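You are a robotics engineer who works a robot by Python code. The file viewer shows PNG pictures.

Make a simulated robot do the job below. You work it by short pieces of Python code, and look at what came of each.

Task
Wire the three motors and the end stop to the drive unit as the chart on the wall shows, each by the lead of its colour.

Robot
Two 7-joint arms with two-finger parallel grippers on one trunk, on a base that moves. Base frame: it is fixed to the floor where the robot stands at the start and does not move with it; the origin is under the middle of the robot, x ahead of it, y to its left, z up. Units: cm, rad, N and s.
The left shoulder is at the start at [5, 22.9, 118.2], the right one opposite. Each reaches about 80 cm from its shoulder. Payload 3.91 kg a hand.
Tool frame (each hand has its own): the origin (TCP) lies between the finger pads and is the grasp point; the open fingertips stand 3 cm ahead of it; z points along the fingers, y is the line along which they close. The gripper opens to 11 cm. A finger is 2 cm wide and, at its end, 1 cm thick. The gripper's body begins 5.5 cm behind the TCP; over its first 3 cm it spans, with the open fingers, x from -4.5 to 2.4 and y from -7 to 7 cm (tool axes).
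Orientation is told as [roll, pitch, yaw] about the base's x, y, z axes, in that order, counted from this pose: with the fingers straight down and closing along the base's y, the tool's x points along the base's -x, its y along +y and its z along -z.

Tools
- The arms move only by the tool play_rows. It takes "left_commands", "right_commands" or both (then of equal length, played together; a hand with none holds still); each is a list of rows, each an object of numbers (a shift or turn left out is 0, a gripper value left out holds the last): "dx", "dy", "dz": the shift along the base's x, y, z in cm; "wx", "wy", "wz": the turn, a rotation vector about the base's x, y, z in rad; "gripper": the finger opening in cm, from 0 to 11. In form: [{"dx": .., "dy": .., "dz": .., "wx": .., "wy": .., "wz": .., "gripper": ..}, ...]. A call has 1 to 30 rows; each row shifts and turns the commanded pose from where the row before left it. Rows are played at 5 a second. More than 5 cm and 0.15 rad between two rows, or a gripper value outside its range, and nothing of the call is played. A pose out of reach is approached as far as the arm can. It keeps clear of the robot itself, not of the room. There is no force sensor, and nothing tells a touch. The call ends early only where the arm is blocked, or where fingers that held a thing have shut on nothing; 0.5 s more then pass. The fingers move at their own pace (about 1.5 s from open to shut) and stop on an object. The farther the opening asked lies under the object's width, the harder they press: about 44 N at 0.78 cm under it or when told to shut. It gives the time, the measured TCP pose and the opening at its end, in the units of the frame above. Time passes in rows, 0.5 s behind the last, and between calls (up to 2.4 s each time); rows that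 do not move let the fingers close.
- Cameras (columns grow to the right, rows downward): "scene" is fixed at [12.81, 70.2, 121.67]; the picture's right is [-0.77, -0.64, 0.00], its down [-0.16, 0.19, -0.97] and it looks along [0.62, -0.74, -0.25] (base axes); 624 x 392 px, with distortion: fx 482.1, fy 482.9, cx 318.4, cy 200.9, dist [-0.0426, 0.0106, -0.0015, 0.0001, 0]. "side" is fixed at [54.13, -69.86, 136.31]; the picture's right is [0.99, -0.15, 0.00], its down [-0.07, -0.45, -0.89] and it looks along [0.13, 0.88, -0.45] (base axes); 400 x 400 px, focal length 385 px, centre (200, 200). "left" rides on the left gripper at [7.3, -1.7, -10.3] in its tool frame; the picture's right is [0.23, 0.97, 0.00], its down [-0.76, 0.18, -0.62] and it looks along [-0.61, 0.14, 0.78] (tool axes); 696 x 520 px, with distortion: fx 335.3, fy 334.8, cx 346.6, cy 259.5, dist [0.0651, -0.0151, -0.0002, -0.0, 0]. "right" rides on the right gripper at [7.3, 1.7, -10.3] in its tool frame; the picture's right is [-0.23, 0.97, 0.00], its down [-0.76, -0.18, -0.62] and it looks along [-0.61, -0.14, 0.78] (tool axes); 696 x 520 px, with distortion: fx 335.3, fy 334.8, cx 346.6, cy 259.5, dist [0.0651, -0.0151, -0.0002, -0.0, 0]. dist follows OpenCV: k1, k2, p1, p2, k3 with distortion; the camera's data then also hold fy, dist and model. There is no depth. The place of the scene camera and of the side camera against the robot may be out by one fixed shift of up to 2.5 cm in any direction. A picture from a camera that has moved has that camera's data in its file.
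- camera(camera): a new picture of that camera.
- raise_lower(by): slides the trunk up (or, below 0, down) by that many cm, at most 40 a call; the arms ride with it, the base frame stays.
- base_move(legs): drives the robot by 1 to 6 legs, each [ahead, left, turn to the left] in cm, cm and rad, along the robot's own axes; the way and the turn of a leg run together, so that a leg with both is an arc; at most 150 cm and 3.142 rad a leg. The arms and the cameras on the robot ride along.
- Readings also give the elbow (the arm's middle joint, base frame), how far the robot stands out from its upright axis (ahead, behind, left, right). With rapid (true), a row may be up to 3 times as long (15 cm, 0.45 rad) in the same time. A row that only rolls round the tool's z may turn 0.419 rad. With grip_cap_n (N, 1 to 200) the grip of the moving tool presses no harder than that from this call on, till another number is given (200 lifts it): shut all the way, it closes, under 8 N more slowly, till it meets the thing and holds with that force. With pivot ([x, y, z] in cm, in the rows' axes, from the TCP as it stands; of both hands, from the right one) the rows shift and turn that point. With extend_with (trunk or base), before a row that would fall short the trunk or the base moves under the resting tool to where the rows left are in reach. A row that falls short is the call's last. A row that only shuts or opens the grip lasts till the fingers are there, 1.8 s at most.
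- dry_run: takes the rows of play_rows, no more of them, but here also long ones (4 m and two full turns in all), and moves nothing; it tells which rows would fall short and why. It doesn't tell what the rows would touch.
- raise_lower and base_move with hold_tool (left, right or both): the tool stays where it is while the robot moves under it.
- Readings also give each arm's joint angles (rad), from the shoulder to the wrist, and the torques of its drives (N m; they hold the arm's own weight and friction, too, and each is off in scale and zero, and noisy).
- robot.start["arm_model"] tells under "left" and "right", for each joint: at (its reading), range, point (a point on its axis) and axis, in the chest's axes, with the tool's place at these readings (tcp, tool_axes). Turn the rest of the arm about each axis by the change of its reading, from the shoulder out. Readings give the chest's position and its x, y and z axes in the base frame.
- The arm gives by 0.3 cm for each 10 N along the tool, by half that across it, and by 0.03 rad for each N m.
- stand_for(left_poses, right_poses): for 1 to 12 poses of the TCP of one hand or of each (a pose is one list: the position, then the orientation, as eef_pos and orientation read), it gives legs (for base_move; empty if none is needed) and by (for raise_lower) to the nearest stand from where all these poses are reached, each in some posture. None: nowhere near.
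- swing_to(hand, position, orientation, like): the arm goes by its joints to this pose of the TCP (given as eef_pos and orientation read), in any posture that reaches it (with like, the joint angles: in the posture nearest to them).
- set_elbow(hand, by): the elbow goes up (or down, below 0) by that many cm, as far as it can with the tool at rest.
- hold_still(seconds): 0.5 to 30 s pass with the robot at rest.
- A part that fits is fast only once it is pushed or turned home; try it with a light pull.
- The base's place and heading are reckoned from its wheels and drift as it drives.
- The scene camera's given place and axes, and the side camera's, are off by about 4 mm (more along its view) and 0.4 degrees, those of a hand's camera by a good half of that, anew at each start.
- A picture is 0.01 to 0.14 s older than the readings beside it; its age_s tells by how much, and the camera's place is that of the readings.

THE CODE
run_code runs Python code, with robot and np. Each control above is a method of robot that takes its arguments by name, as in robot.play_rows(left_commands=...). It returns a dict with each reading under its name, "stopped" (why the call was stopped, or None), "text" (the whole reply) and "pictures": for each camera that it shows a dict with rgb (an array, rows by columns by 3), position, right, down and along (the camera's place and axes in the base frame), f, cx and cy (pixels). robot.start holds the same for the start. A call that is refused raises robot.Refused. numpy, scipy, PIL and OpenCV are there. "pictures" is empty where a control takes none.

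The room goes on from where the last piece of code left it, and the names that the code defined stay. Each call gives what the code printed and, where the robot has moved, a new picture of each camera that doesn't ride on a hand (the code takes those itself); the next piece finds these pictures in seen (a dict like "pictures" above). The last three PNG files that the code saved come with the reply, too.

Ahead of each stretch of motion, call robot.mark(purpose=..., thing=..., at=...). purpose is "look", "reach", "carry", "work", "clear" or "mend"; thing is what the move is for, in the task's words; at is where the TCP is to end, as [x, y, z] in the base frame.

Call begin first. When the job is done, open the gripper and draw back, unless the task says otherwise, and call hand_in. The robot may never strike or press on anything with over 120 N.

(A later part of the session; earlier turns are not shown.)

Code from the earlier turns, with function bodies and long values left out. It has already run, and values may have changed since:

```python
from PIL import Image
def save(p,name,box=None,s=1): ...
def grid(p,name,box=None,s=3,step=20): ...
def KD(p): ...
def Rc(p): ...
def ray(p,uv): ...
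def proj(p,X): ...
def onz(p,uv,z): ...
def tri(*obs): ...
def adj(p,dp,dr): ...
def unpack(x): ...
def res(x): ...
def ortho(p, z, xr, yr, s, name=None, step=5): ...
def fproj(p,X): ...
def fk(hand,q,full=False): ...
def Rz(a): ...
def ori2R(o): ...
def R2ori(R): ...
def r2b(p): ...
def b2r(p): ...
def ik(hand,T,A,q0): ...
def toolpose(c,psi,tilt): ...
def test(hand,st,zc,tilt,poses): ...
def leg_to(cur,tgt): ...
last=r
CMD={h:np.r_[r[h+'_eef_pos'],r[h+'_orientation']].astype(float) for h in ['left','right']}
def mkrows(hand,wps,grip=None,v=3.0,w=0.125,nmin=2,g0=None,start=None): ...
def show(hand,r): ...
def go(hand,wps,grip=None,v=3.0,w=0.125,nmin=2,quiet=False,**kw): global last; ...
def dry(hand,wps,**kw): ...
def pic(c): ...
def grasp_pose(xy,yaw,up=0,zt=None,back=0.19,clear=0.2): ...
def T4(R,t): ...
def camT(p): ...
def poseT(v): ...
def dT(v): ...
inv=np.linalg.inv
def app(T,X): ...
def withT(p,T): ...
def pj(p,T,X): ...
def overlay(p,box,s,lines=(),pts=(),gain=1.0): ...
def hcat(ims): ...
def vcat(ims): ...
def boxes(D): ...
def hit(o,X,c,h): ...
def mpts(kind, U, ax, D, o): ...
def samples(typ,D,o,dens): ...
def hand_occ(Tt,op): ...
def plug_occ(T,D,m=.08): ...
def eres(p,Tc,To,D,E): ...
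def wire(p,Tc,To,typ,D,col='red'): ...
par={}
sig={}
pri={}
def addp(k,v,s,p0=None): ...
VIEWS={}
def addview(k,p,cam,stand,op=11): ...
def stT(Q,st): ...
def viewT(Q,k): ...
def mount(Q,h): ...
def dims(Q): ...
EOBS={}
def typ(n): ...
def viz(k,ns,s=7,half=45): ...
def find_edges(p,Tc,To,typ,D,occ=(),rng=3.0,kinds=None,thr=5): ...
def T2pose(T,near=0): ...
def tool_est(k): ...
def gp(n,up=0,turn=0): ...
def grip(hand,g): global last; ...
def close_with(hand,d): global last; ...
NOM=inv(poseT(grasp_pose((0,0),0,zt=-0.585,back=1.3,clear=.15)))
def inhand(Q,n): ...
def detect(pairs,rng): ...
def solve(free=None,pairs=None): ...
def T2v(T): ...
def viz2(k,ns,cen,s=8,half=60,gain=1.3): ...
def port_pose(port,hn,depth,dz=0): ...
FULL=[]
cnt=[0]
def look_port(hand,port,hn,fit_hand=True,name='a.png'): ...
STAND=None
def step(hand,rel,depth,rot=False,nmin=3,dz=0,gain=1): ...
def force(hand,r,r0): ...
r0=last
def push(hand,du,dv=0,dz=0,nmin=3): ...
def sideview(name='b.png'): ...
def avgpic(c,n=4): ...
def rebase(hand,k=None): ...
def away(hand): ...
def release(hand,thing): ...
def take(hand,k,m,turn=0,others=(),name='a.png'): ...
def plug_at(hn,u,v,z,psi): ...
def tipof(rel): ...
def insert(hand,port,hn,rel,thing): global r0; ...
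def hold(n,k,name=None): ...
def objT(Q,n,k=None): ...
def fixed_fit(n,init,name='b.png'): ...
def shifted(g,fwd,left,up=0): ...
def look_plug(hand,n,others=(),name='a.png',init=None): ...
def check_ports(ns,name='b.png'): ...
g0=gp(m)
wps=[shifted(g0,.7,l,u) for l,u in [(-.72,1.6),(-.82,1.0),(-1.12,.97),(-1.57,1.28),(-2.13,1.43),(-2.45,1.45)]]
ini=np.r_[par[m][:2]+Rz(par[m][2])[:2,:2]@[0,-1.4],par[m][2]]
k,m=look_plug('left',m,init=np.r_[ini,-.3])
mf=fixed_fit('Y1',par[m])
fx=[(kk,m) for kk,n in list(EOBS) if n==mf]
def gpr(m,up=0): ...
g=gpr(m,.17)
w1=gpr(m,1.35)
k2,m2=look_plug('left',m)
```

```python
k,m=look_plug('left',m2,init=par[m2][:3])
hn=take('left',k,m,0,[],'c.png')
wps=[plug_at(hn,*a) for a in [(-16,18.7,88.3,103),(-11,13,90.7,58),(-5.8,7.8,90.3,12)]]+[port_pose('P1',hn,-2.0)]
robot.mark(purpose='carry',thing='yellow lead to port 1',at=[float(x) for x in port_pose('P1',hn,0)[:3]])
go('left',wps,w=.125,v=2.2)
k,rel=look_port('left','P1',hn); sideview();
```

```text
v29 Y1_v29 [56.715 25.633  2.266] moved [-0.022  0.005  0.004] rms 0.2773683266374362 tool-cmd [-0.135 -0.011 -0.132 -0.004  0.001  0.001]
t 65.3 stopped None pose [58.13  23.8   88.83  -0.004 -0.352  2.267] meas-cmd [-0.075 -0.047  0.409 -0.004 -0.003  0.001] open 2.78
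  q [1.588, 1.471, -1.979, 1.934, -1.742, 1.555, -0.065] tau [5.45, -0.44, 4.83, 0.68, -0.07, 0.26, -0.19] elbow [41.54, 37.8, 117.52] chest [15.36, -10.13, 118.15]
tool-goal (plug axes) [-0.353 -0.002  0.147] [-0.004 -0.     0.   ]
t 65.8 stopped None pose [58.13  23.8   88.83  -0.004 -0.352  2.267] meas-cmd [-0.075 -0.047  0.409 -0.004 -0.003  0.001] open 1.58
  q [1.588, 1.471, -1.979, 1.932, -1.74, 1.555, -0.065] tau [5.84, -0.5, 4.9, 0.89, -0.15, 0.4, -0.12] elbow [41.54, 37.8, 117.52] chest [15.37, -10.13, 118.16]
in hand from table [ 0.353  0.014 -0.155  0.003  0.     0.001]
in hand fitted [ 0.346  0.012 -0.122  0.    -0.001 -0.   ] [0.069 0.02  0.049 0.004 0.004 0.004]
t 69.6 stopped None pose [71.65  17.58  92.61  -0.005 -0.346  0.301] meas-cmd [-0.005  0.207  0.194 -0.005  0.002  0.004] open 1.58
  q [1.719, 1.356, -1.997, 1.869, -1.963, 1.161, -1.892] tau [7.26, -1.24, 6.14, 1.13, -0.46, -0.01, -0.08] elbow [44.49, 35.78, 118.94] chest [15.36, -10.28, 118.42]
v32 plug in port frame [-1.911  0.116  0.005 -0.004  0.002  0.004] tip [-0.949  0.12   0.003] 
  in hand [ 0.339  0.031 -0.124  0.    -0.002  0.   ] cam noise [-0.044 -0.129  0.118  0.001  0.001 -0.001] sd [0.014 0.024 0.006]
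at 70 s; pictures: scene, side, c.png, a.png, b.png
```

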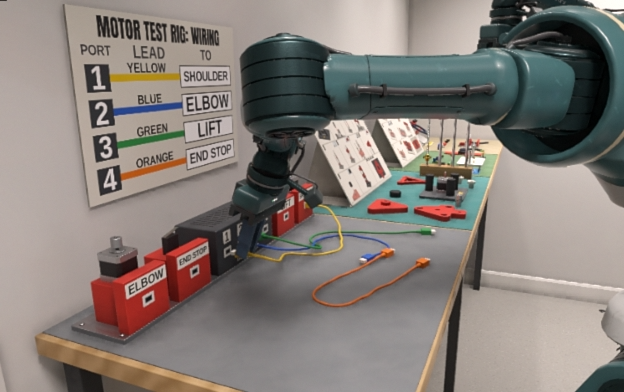

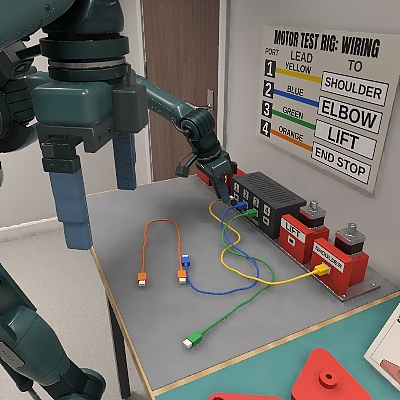

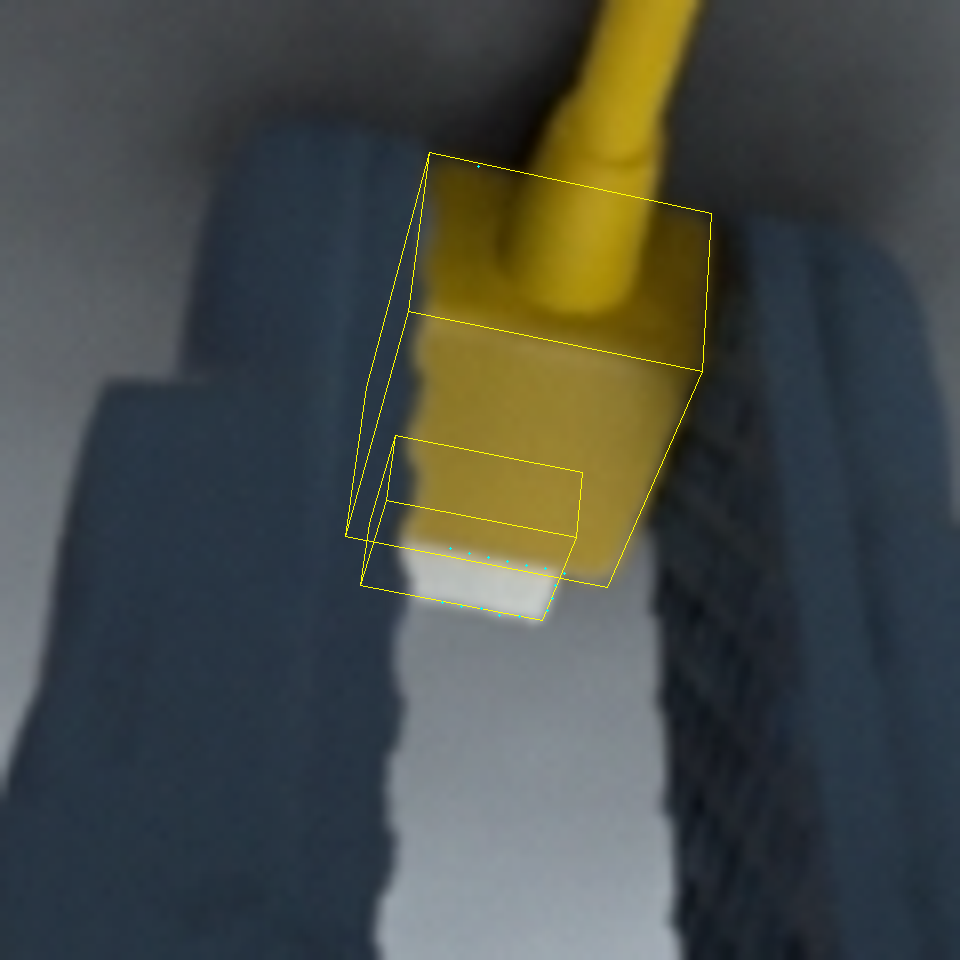

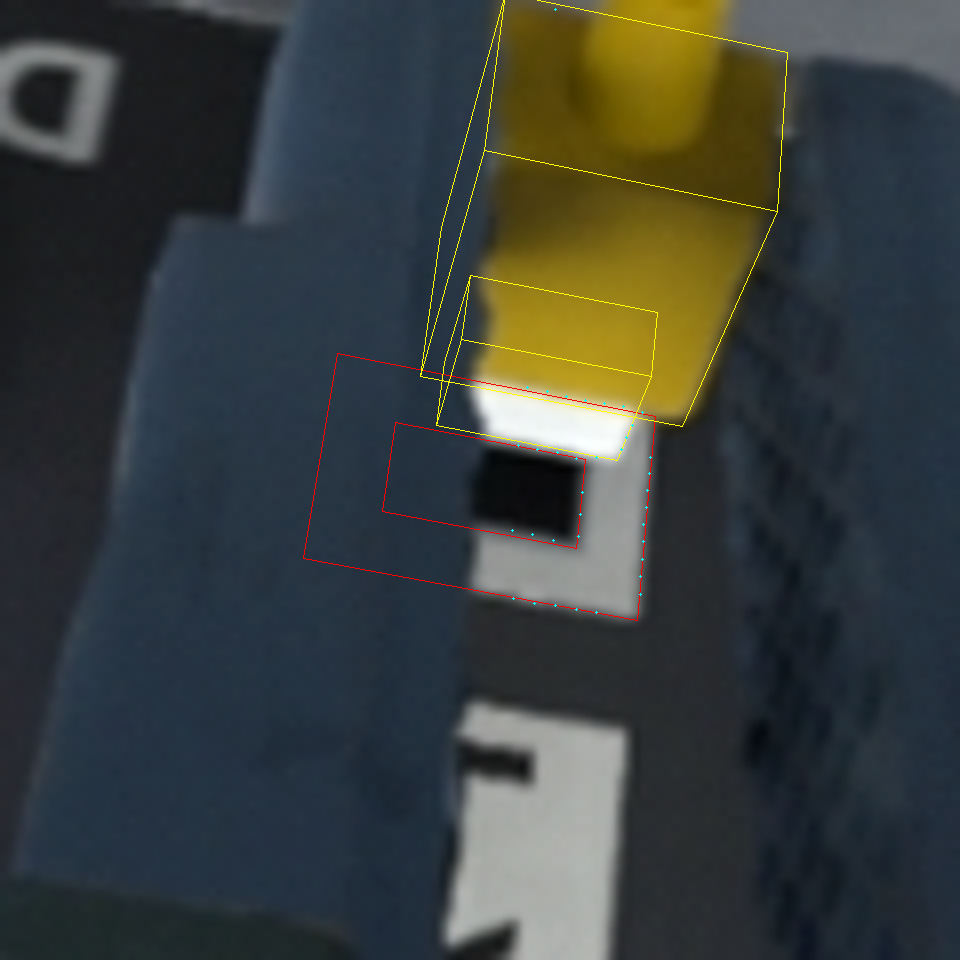

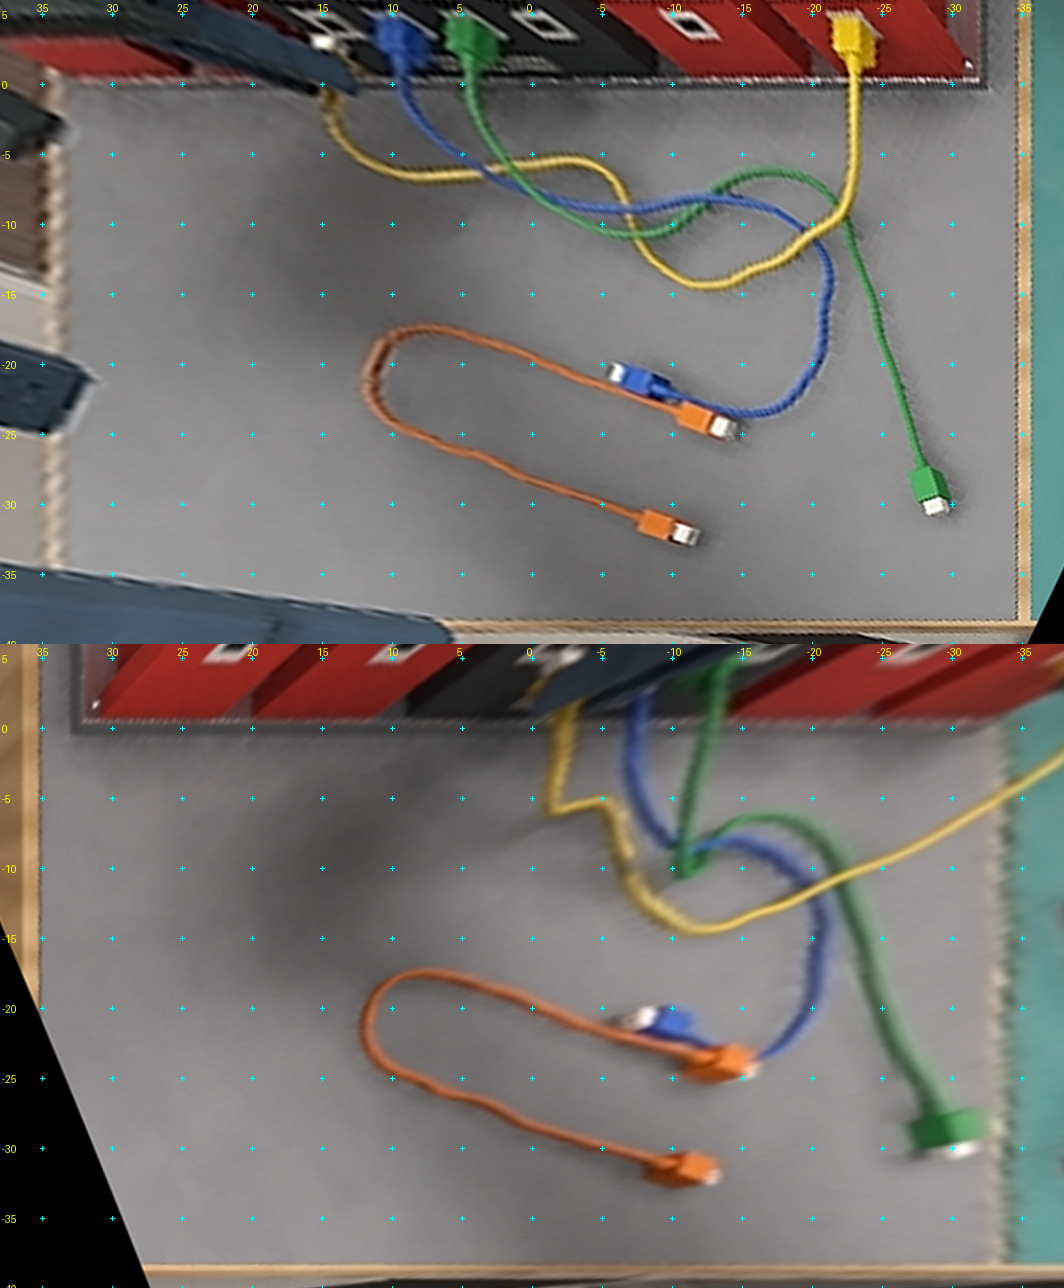

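```python
def cross(k,hn,port,name='b.png'):
    ims=[]
    for c in ['side','scene']:
        p=avgpic(c); Tc=viewT(par,'0'+c); To=objT(par,hn,k); cc=pj(p,Tc,app(To,[.6,0,0]))[0]
        ims.append(vcat([overlay(p,(cc[0]-14,cc[1]-10,cc[0]+14,cc[1]+10),22,l) for l in [wire(p,Tc,To,'plug',dims(par),'cyan')+wire(p,Tc,objT(par,port),'port',dims(par)),[]]]))
    hcat(ims).save(name)
cross(k,hn,'P1')
```

```text
at 70 s; pictures: b.png
```

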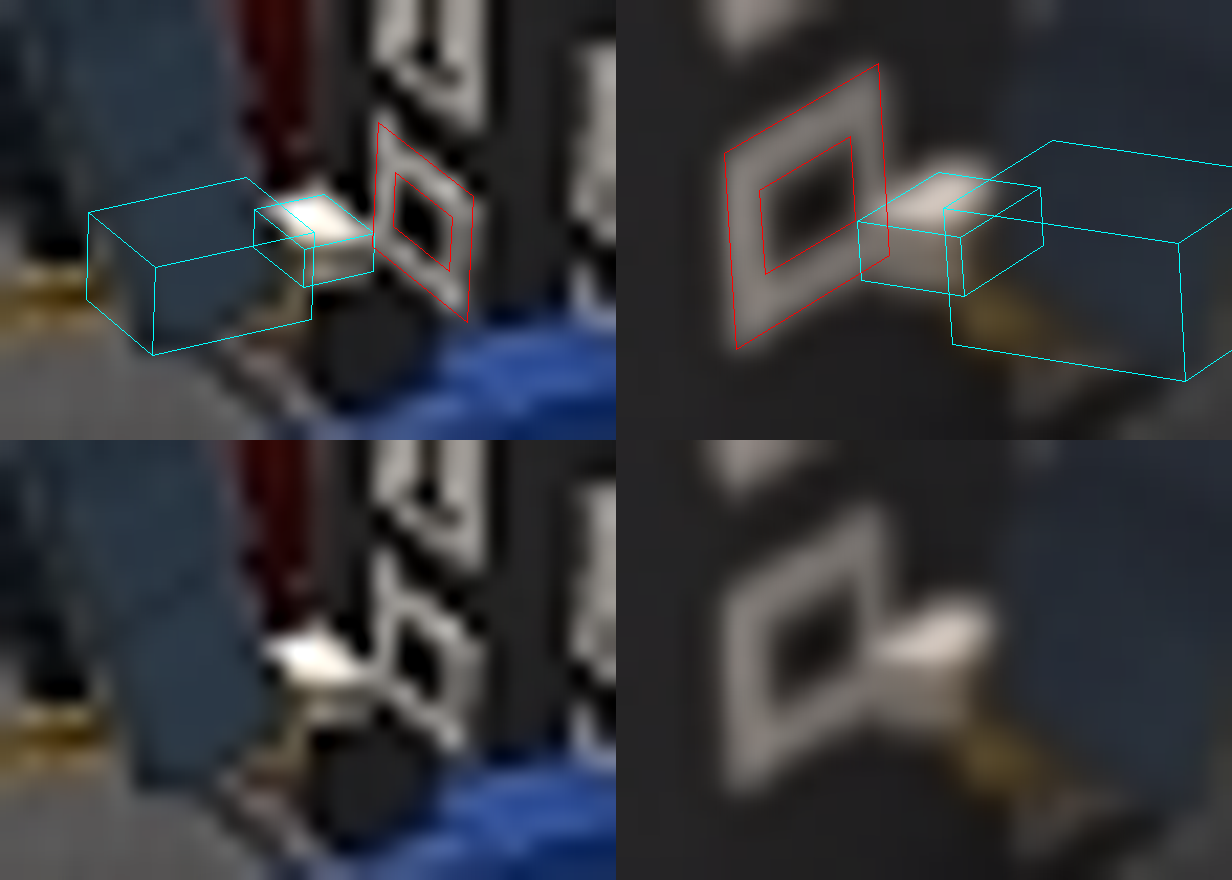

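```python
pri[hn][2]=-.085; sig[hn][2]=.015; pri[hn][0]=.28; solve([hn],[(k,hn)]); rel=inv(objT(par,'P1'))@objT(par,hn,k)
k,rel=insert('left','P1',hn,rel,'yellow lead into port 1')
mB=fixed_fit('B1',np.r_[r2b((-20.7,-7,0))[:2],1.55])
```

```text
t 70.5 stopped None pose [72.42  17.53  92.49   0.    -0.356  0.294] meas-cmd [ 0.105  0.068  0.125 -0.004 -0.005  0.003] open 1.58
  q [1.714, 1.339, -1.995, 1.847, -1.965, 1.152, -1.902] tau [7.59, -1.68, 6.31, -0.12, -0.43, -0.01, -0.08] elbow [45.26, 35.31, 118.98] chest [15.36, -10.28, 118.42]
v33 plug in port frame [-1.351 -0.166 -0.034 -0.001 -0.007 -0.003] tip [-0.39  -0.169 -0.027] 
  in hand [ 0.284  0.035 -0.083  0.    -0.002  0.   ] cam noise [-0.006 -0.069  0.043  0.001  0.    -0.002] sd [0.015 0.023 0.006]
t 71.1 stopped None pose [72.54  17.81  92.53   0.    -0.356  0.294] meas-cmd [ 0.005  0.139  0.144 -0.004 -0.005  0.003] open 1.58
  q [1.714, 1.34, -1.993, 1.838, -1.96, 1.15, -1.913] tau [8.14, -0.91, 6.26, 0.16, -0.25, 0.03, -0.19] elbow [44.9, 35.28, 118.72] chest [15.36, -10.28, 118.42]
v34 plug in port frame [-1.116 -0.047  0.078 -0.    -0.005 -0.002] tip [-0.155 -0.049  0.083] 
  in hand [ 0.278  0.022 -0.084  0.    -0.001  0.   ] cam noise [-0.076 -0.062 -0.073  0.     0.001 -0.   ] sd [0.016 0.023 0.006]
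Traceback (most recent call last):
  File "code39", line 3, in <module>
    k,rel=insert('left','P1',hn,rel,'yellow lead into port 1')
          ~~~~~~^^^^^^^^^^^^^^^^^^^^^^^^^^^^^^^^^^^^^^^^^^^^^^
  File "code27", line 9, in insert
    if max(abs(t[1]),abs(t[2]))>.08: raise RuntimeError('not lined up')
                                     ^^^^^^^^^^^^^^^^^^^^^^^^^^^^^^^^^^
RuntimeError: not lined up
at 71 s; pictures: scene, side, a.png
```

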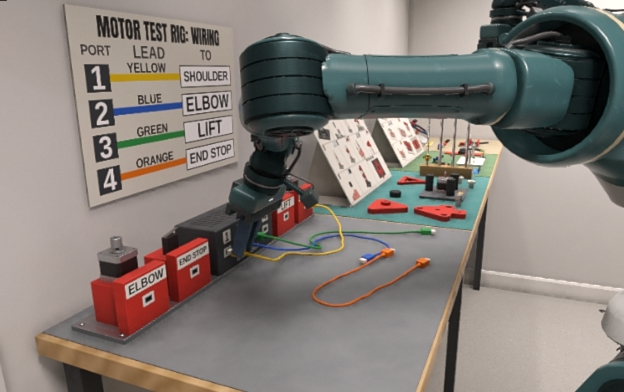

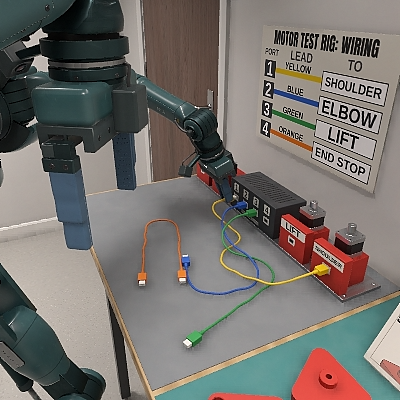

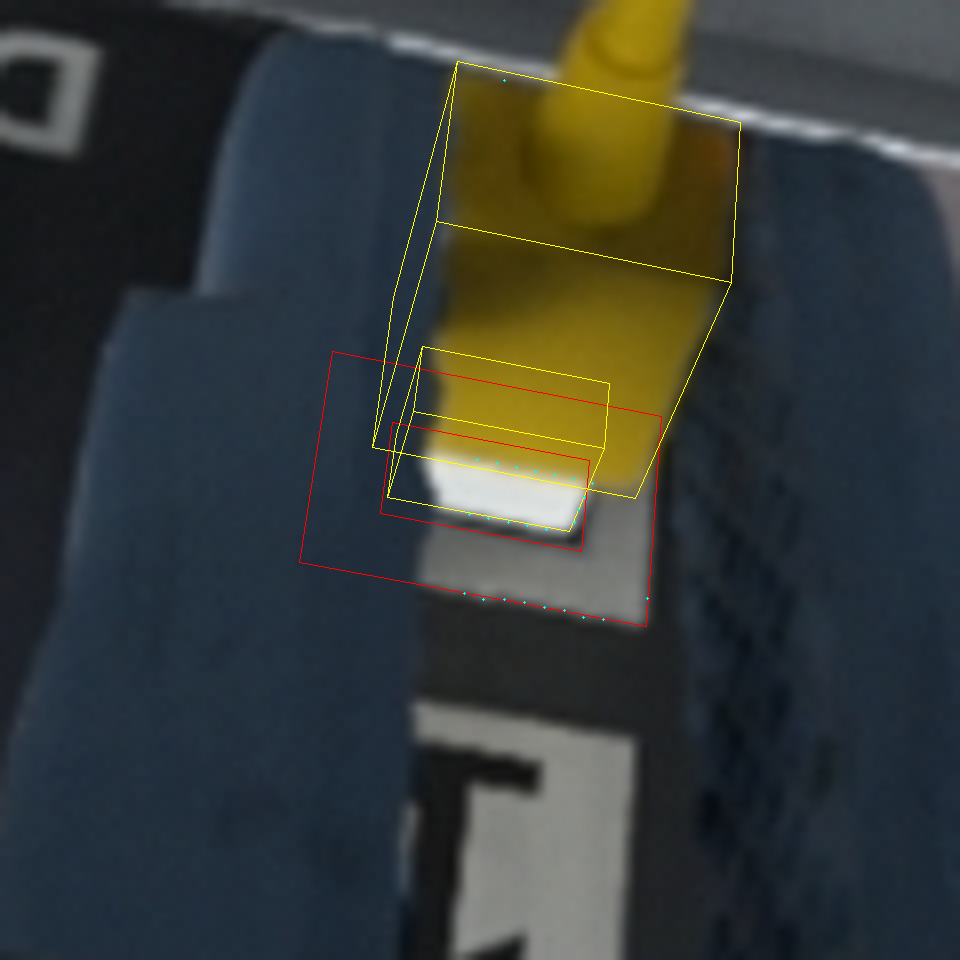

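```python
def seat(hand,port,hn,rel,thing,ims=None):
    global r0
    ims=ims or []; r0=last; t=tipof(rel); Rr=Rz(par['rig'][3])
    robot.mark(purpose='work',thing=thing,at=[float(x) for x in port_pose(port,hn,0)[:3]])
    w1=CMD[hand].copy(); w1[:3]+=Rr@[max(-t[0]-.05,.03),-.8*t[1],-.8*t[2]]
    g=CMD[hand].copy(); g[:3]+=Rr@[-.4-rel[0,3],-.8*t[1],-.8*t[2]]
    go(hand,[w1,g],v=.5,nmin=3); F=force(hand,last,r0); print('force',F)
    k,rel=look_port(hand,port,hn,False); EOBS.pop((k,hn),None); ims.append(viz2(k,[port,hn],port,5,50))
    if rel[0,3]<-.76: hcat(ims).save('a.png'); raise RuntimeError('did not enter')
    return home(hand,port,hn,ims)
def home(hand,port,hn,ims):
    push(hand,1.3,nmin=4); F=force(hand,last,r0); print('force',F)
    k,rel=look_port(hand,port,hn,False); EOBS.pop((k,hn),None); d1=rel[0,3]
    if d1<-.15: hcat(ims+[viz2(k,[port,hn],port,5,50)]).save('a.png'); raise RuntimeError('not home')
    push(hand,-(0.9-d1)-.27); F=force(hand,last,r0); print('pull force',F)
    k,rel=look_port(hand,port,hn,False); EOBS.pop((k,hn),None); ims.append(viz2(k,[port,hn],port,5,50))
    print('DEPTH pressed %.3f pulled %.3f'%(d1,rel[0,3])); hcat(ims).save('a.png')
    return k,rel
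def insert(hand,port,hn,rel,thing):
    t=tipof(rel); rot=np.abs(T2v(rel)[3:]).max()>.01
    step(hand,rel,-1.3,rot=rot,gain=.8); k,rel=look_port(hand,port,hn); t=tipof(rel)
    if max(abs(t[1]),abs(t[2]))>.1:
        step(hand,rel,-1.1,nmin=2,gain=.8); k,rel=look_port(hand,port,hn); t=tipof(rel)
        if max(abs(t[1]),abs(t[2]))>.12: raise RuntimeError('not lined up')
    return seat(hand,port,hn,rel,thing,[viz2(k,[port,hn],port,5,50)])
k='v34'; rel=inv(objT(par,'P1'))@objT(par,hn,k)
k,rel=seat('left','P1',hn,rel,'yellow lead into port 1')
mB=fixed_fit('B1',np.r_[r2b((-20.7,-7,0))[:2],1.55])
```

```text
t 72.0 stopped None pose [73.08  17.93  92.6   -0.001 -0.347  0.293] meas-cmd [-0.129  0.012  0.28  -0.005  0.004  0.002] open 1.58
  q [1.71, 1.328, -1.99, 1.808, -1.943, 1.145, -1.934] tau [9.02, -1.56, 7.33, -1.48, -1.42, -0.46, -0.16] elbow [45.43, 35.16, 118.98] chest [15.22, -10.26, 118.22]
force [ 6.655 -0.922 -1.21 ]
v35 plug in port frame [-0.62   0.01   0.011  0.     0.003 -0.004] tip [0.342 0.006 0.007] 
  in hand [ 0.278  0.022 -0.084  0.    -0.001  0.   ] cam noise [ 0.008 -0.1   -0.051  0.001  0.001 -0.   ] sd [0.016 0.022 0.006]
t 73.2 stopped None pose [73.64  18.06  92.62   0.001 -0.334  0.293] meas-cmd [-0.812 -0.237  0.3   -0.003  0.017  0.002] open 1.58
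  q [1.705, 1.309, -1.983, 1.765, -1.909, 1.143, -1.967] tau [11.46, -2.43, 9.02, -4.9, -3.43, -1.87, -0.09] elbow [45.85, 34.85, 118.77] chest [15.2, -10.28, 118.34]
force [20.277 -3.238 -4.374]
v36 plug in port frame [ 0.005  0.01   0.01   0.002  0.016 -0.002] tip [ 0.967  0.008 -0.005] 
  in hand [ 0.278  0.022 -0.084  0.    -0.001  0.   ] cam noise [-0.024 -0.128  0.021  0.001  0.001 -0.002] sd [0.015 0.022 0.006]
t 74.2 stopped None pose [73.49  18.08  92.52  -0.001 -0.356  0.294] meas-cmd [ 0.152  0.123  0.2   -0.005 -0.005  0.003] open 1.58
  q [1.703, 1.326, -1.981, 1.798, -1.95, 1.14, -1.936] tau [8.13, -1.75, 6.25, 1.28, 0.15, -0.07, -0.15] elbow [45.3, 35.41, 118.79] chest [15.42, -10.25, 118.39]
pull force [-2.298 -1.347  0.509]
v37 plug in port frame [ 0.002  0.02   0.006  0.    -0.008 -0.002] tip [0.964 0.018 0.013] 
  in hand [ 0.278  0.022 -0.084  0.    -0.001  0.   ] cam noise [-0.099 -0.069  0.067  0.     0.002  0.002] sd [0.015 0.022 0.006]
DEPTH pressed 0.005 pulled 0.002
B1_f38 [60.287 -1.226  1.501] [0.041 0.072 0.034] rig [-21.116  -7.354   0.   ] 69.00728563477568
at 74 s; pictures: scene, side, a.png, b.png
```

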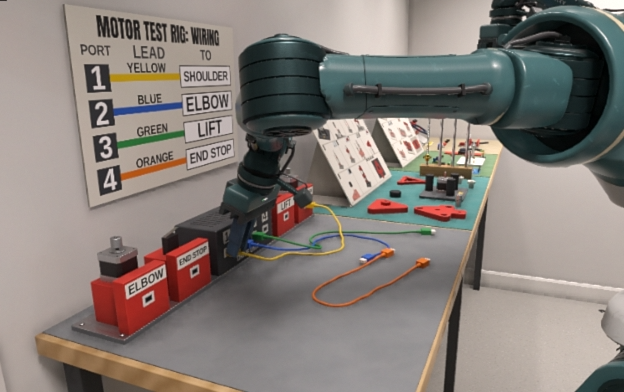

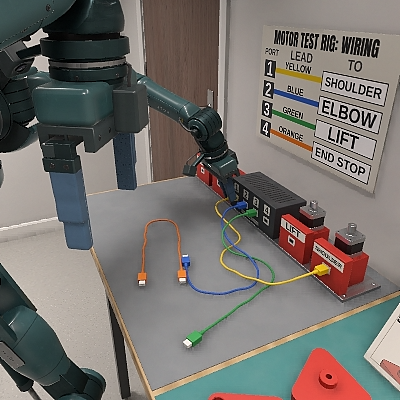

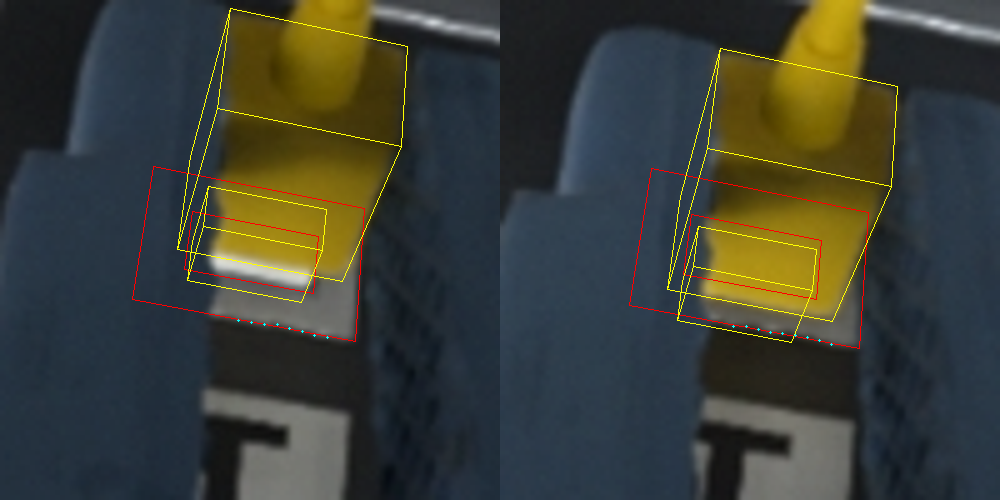

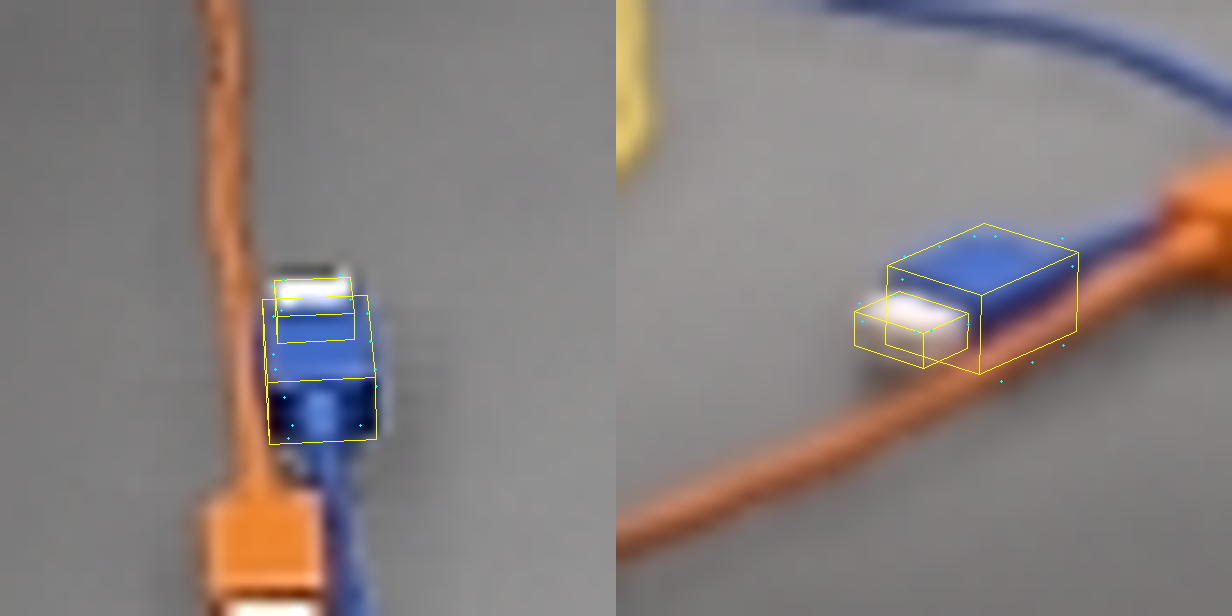

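```python
FULL.append('P1')
release('left','yellow lead')
g=shifted(gp(mB,3.0),.3,0); w1=away('left'); w2=(w1+g)/2; w2[2]=96
dry('left',[w1,w2,g])
robot.mark(purpose='reach',thing='blue lead',at=[float(x) for x in gp(mB)[:3]])
go('left',[w1,w2,g],w=.135,v=2.6,grip=2.8)
k,m=look_plug('left',mB); check_ports(FULL)
```

```text
t 75.0 stopped None pose [73.28  17.92  92.61  -0.004 -0.348  0.298] meas-cmd [-0.058 -0.037  0.29  -0.008  0.003  0.007] open 3.41
  q [1.703, 1.326, -1.979, 1.799, -1.941, 1.14, -1.939] tau [8.47, -1.08, 6.2, 0.3, -0.33, -0.01, -0.18] elbow [45.3, 35.41, 118.79] chest [15.4, -10.24, 118.51]
14 rows
every row is in reach
t 78.4 stopped None pose [60.21  -3.23  91.64  -0.001 -0.353  1.504] meas-cmd [ 0.064  0.017  0.219 -0.001 -0.004  0.003] open 2.76
  q [1.618, 0.667, -1.908, 1.894, -1.667, 1.62, -0.084] tau [11.06, 0.5, 5.74, 0.94, -0.27, 0.31, -0.16] elbow [57.29, 18.54, 118.6] chest [15.39, -10.21, 118.02]
v39 B1_v39 [60.262 -1.106  1.511] moved [-0.025  0.119  0.01 ] rms 0.3300924241685651 tool-cmd [ 0.063 -0.091  0.251 -0.003 -0.003  0.003]
at 78 s; pictures: scene, side, a.png, b.png
```

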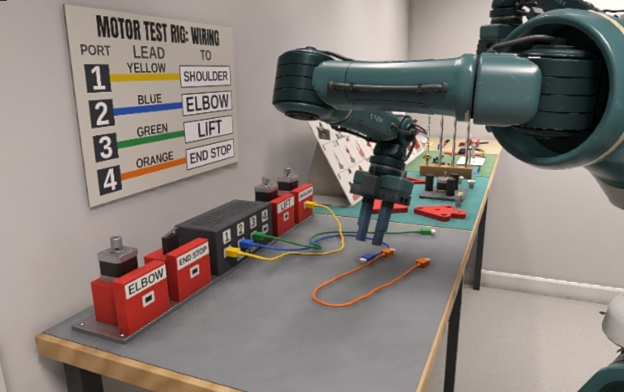

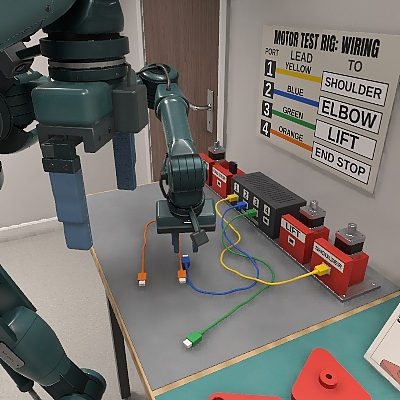

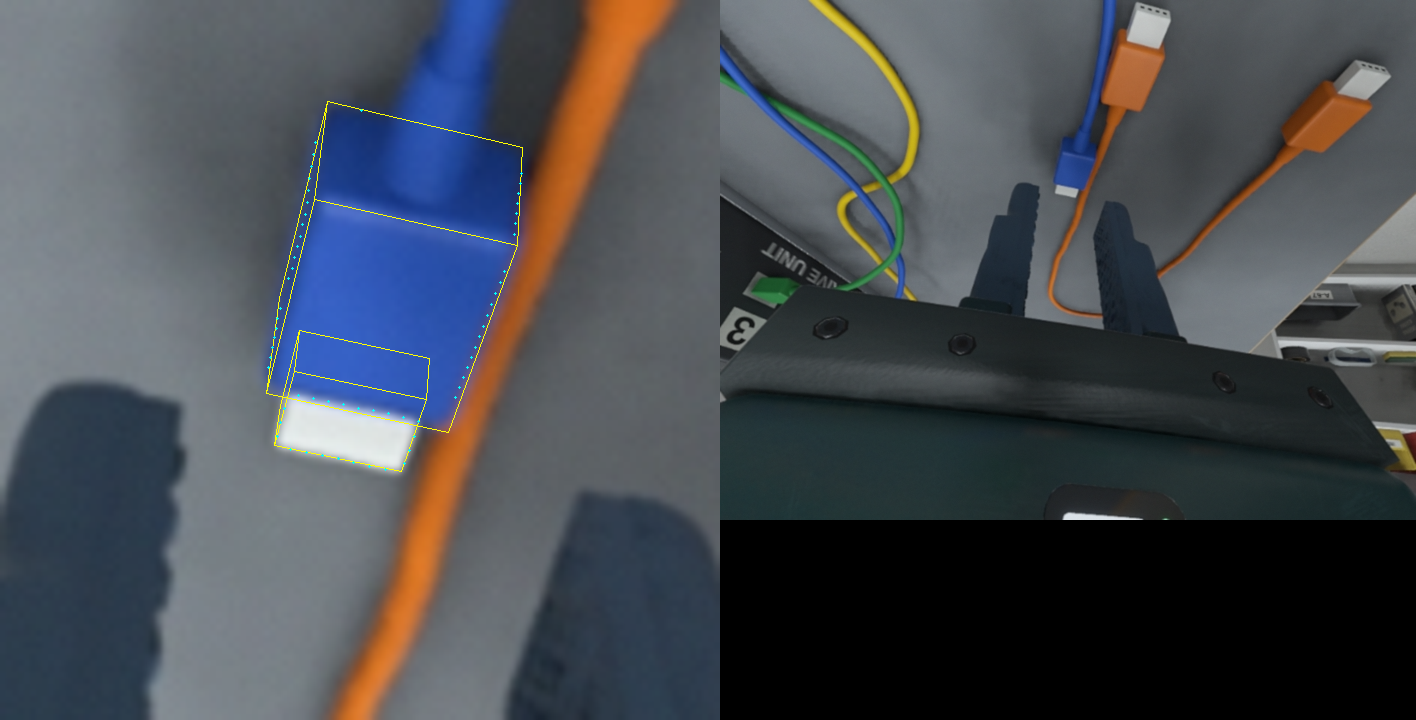

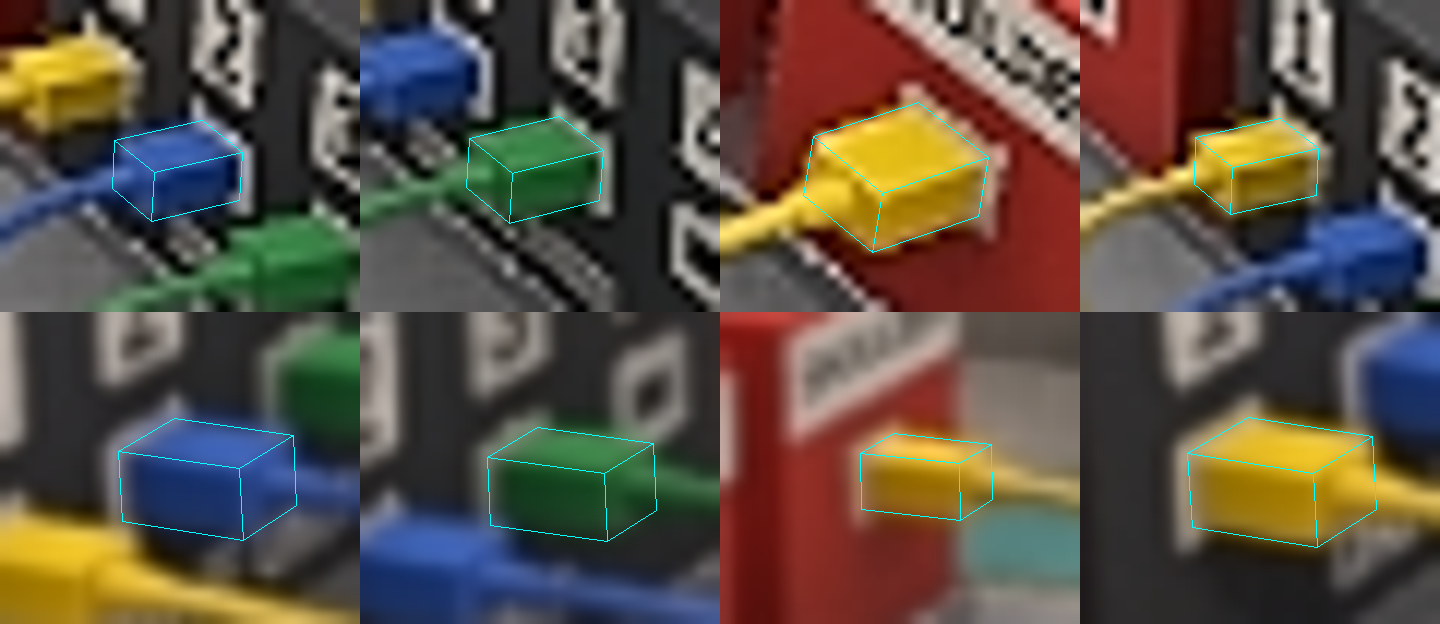

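```python
CMD['left'][:3]+=.6*(tool_est(k)-CMD['left'])[:3]
g0=gp(m)
wps=[shifted(g0,f,l,u) for f,l,u in [(.35,-.05,1.0),(.35,-.3,.52),(.35,-1.0,.5),(.35,-1.7,.48)]]
robot.mark(purpose='reach',thing='blue lead',at=[float(x) for x in shifted(g0,0,-1.4,0)[:3]])
go('left',wps,v=.6)
ini=np.r_[par[m][:2]+Rz(par[m][2])[:2,:2]@[0,-1.1],par[m][2]]
k,m=look_plug('left',m,init=ini)
```

```text
t 80.3 stopped None pose [61.62  -3.04  89.01   0.    -0.35   1.509] meas-cmd [-0.221  0.14   0.109  0.    -0.001 -0.002] open 2.76
  q [1.566, 0.653, -1.927, 1.812, -1.712, 1.573, -0.131] tau [11.98, 0.6, 5.7, 0.44, -0.17, 0.3, -0.11] elbow [56.93, 18.27, 117.08] chest [15.39, -10.2, 118.02]
v40 B1_v40 [61.631 -1.304  1.387] moved [ 0.271 -0.132 -0.124] rms 0.27225048748330427 tool-cmd [-0.015  0.046 -0.132  0.002 -0.    -0.005]
at 80 s; pictures: scene, side, a.png
```

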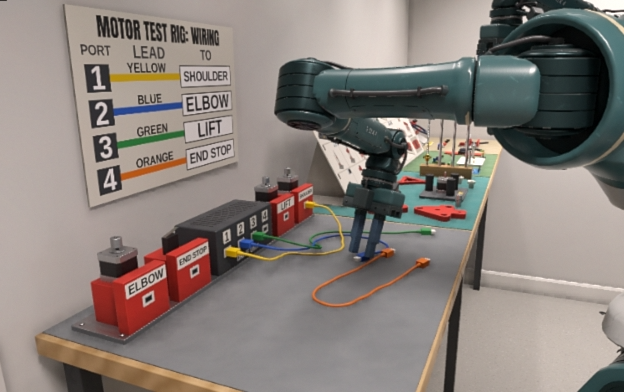

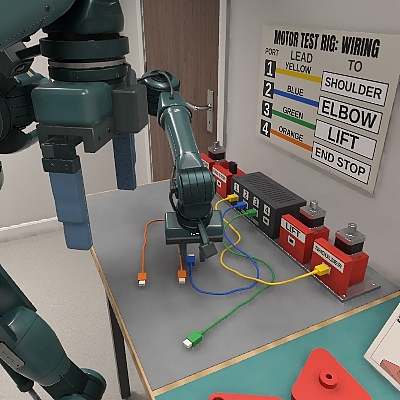

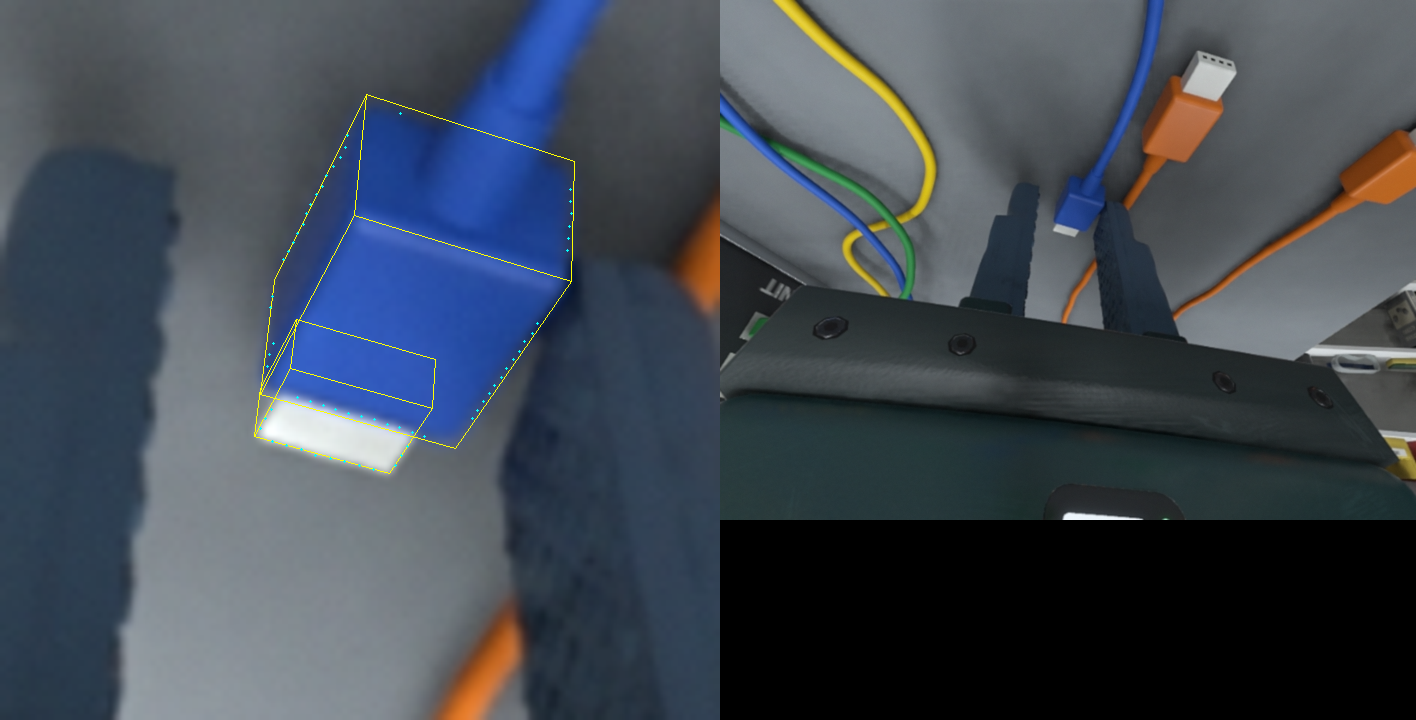

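```python
cen=par[m][:2]-1.1*np.array([np.cos(par[m][2]),np.sin(par[m][2])]); y=1.44
front=cen+Rz(y)[:2,:2]@[1.1,-.45]
g=grasp_pose(front,y,0,back=1.3,clear=.17)
go('left',[g],v=.5,grip=2.2)
k,m=look_plug('left',m,init=np.r_[par[m][:2]+[.2,0],1.42],name='b.png')
v=T2v(inv(NOM)@inv(poseT(tool_est(k)))@objT(par,m)); print(v)
def close_hold(hand,k2,m,name='c.png'):
    grip(hand,0)
    cnt[0]+=1; k3='v%d'%cnt[0]; addview(k3,pic(hand),hand,STAND,last[hand+'_opening'])
    VIEWS[k3]['T']=VIEWS[k2]['T']; par['n_'+k3]=par['n_'+k2].copy()
    hn=hold(m,k3); hcat([viz2(k3,[hn],hn,6,60),Image.fromarray(VIEWS[k3]['p']['rgb'])]).save(name); return hn
if -.2<v[0]<.35 and abs(v[2])<.2: hn=close_hold('left',k,m)
```

```text
t 81.4 stopped None pose [61.62  -3.5   88.58  -0.005 -0.346  1.442] meas-cmd [-0.096  0.16   0.139 -0.005  0.003  0.002] open 2.19
  q [1.559, 0.634, -1.948, 1.813, -1.744, 1.543, -0.168] tau [11.64, 0.55, 5.52, 0.46, -0.24, 0.27, -0.17] elbow [57.31, 17.63, 117.4] chest [15.28, -10.11, 118.43]
v41 B1_v41 [62.054 -1.052  1.336] moved [ 0.223  0.252 -0.084] rms 0.43701872016624144 tool-cmd [ 0.02  -0.006 -0.071 -0.005  0.002  0.002]
[ 0.312  0.038  0.048  0.005 -0.001 -0.104]
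t 82.1 stopped None pose [61.66  -3.41  88.58  -0.005 -0.349  1.443] meas-cmd [-0.056  0.25   0.139 -0.005  0.     0.003] open 1.58
  q [1.559, 0.634, -1.948, 1.81, -1.744, 1.541, -0.168] tau [11.58, 0.01, 5.14, 0.55, -0.18, 0.38, -0.16] elbow [57.31, 17.63, 117.4] chest [15.27, -10.12, 118.43]
in hand from table [ 0.312  0.038  0.048  0.005 -0.001 -0.104]
in hand fitted [ 0.341  0.005  0.083  0.    -0.003 -0.   ] [0.068 0.018 0.048 0.004 0.004 0.004]
at 82 s; pictures: scene, side, b.png, c.png
```

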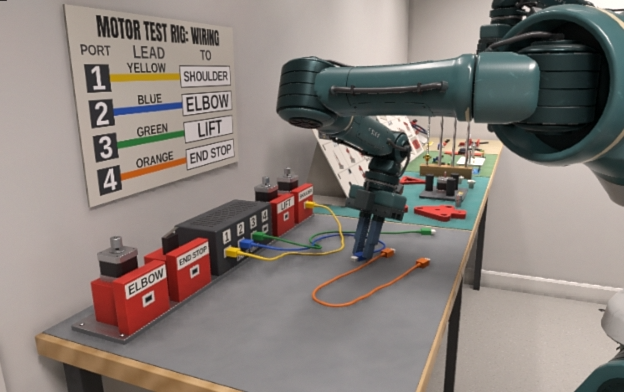

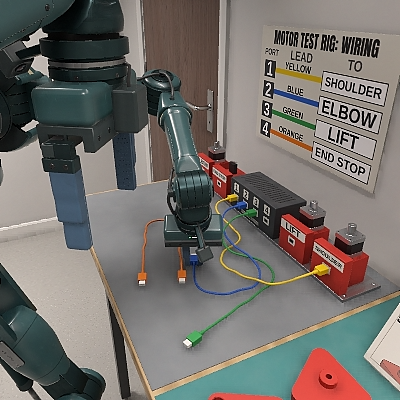

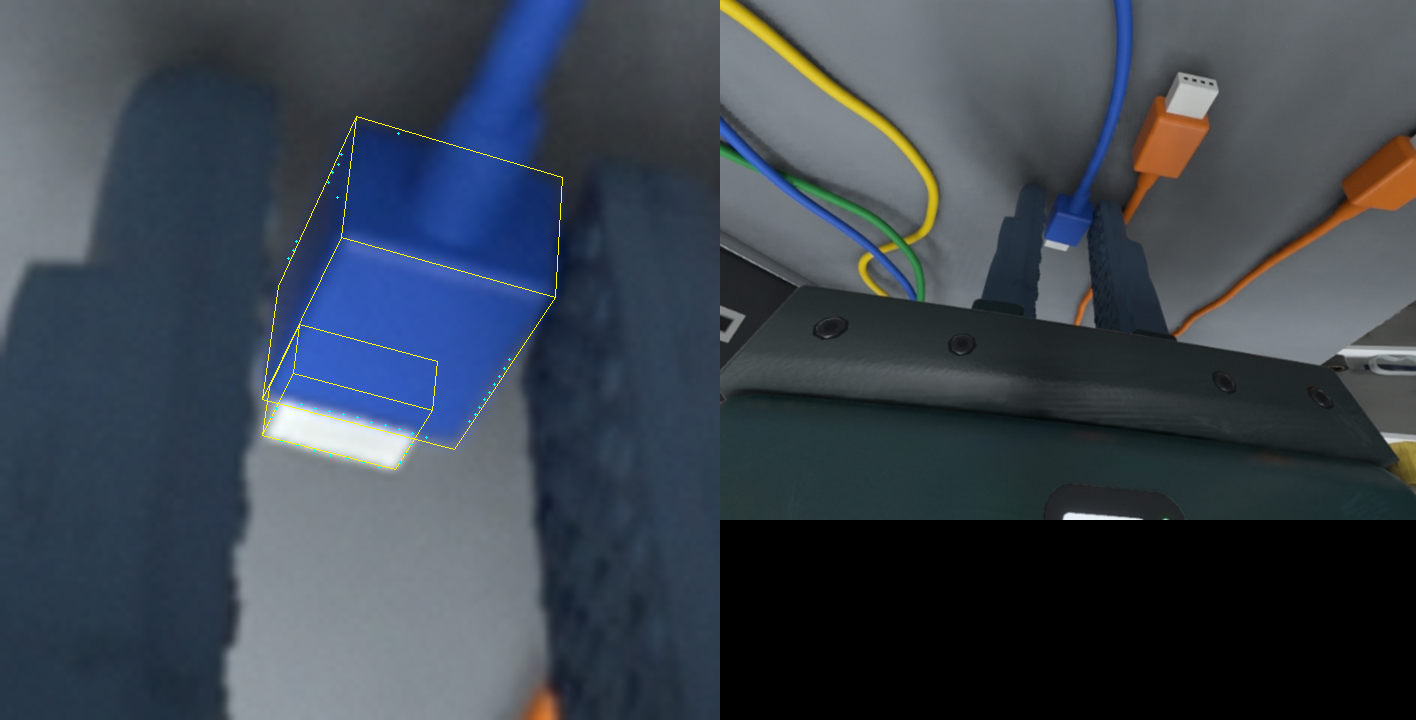

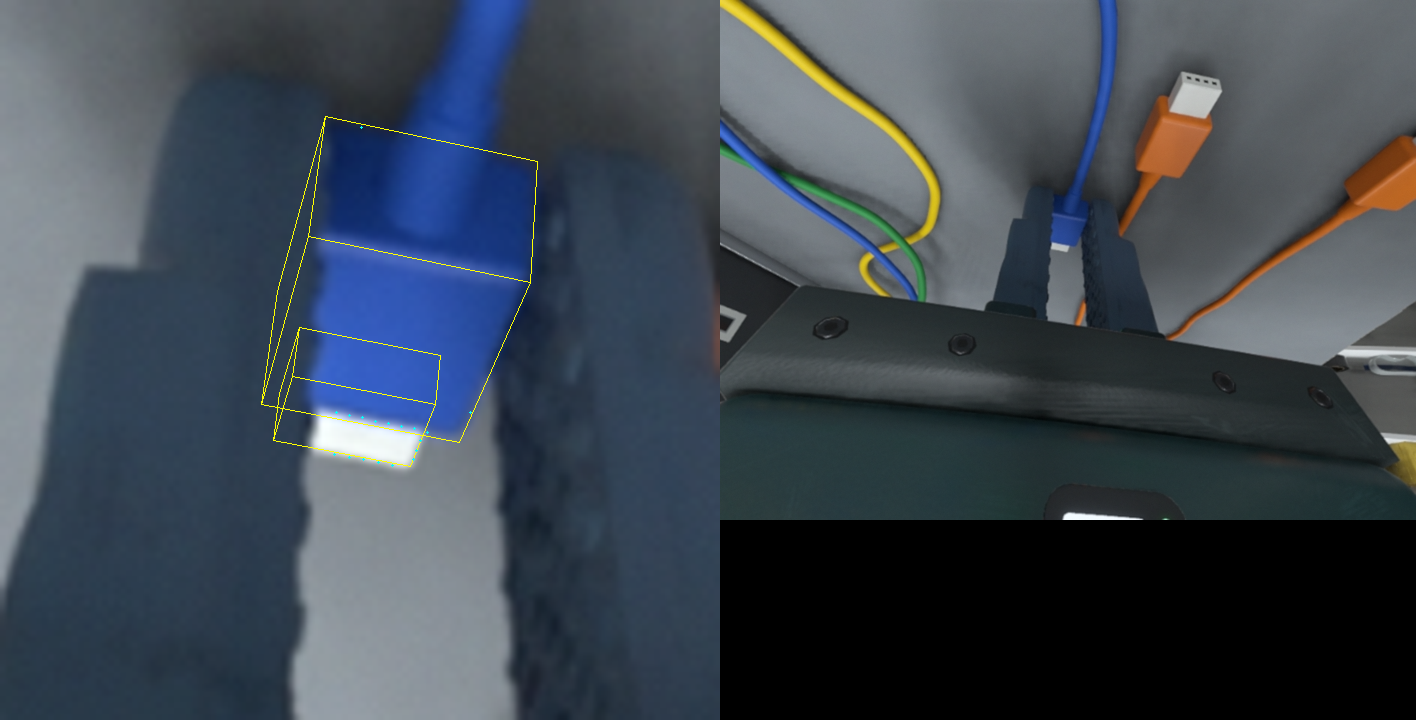

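```python
wps=[plug_at(hn,*a) for a in [(-18.5,-5.5,88.3,66),(-15,6,89.7,58),(-10.5,18,89.8,34)]]
wps2=[plug_at(hn,-5.5,25.7,89.7,7),port_pose('ELBOW',hn,-2.0)]
dry('left',wps+wps2+[port_pose('ELBOW',hn,1.5)])
robot.mark(purpose='carry',thing='blue lead to the elbow motor',at=[float(x) for x in port_pose('ELBOW',hn,0)[:3]])
go('left',wps,v=2.2)
sideview();
```

```text
17 rows
every row is in reach
t 85.6 stopped None pose [60.95  24.18  92.45  -0.002 -0.353  0.892] meas-cmd [-0.217 -0.033 -0.001 -0.002 -0.007  0.002] open 1.58
  q [1.808, 1.669, -2.079, 2.175, -2.098, 1.429, -1.342] tau [4.1, -2.13, 6.03, 1.19, -0.51, 0.11, -0.08] elbow [35.69, 39.48, 116.94] chest [15.22, -10.25, 118.28]
at 86 s; pictures: scene, side, b.png
```

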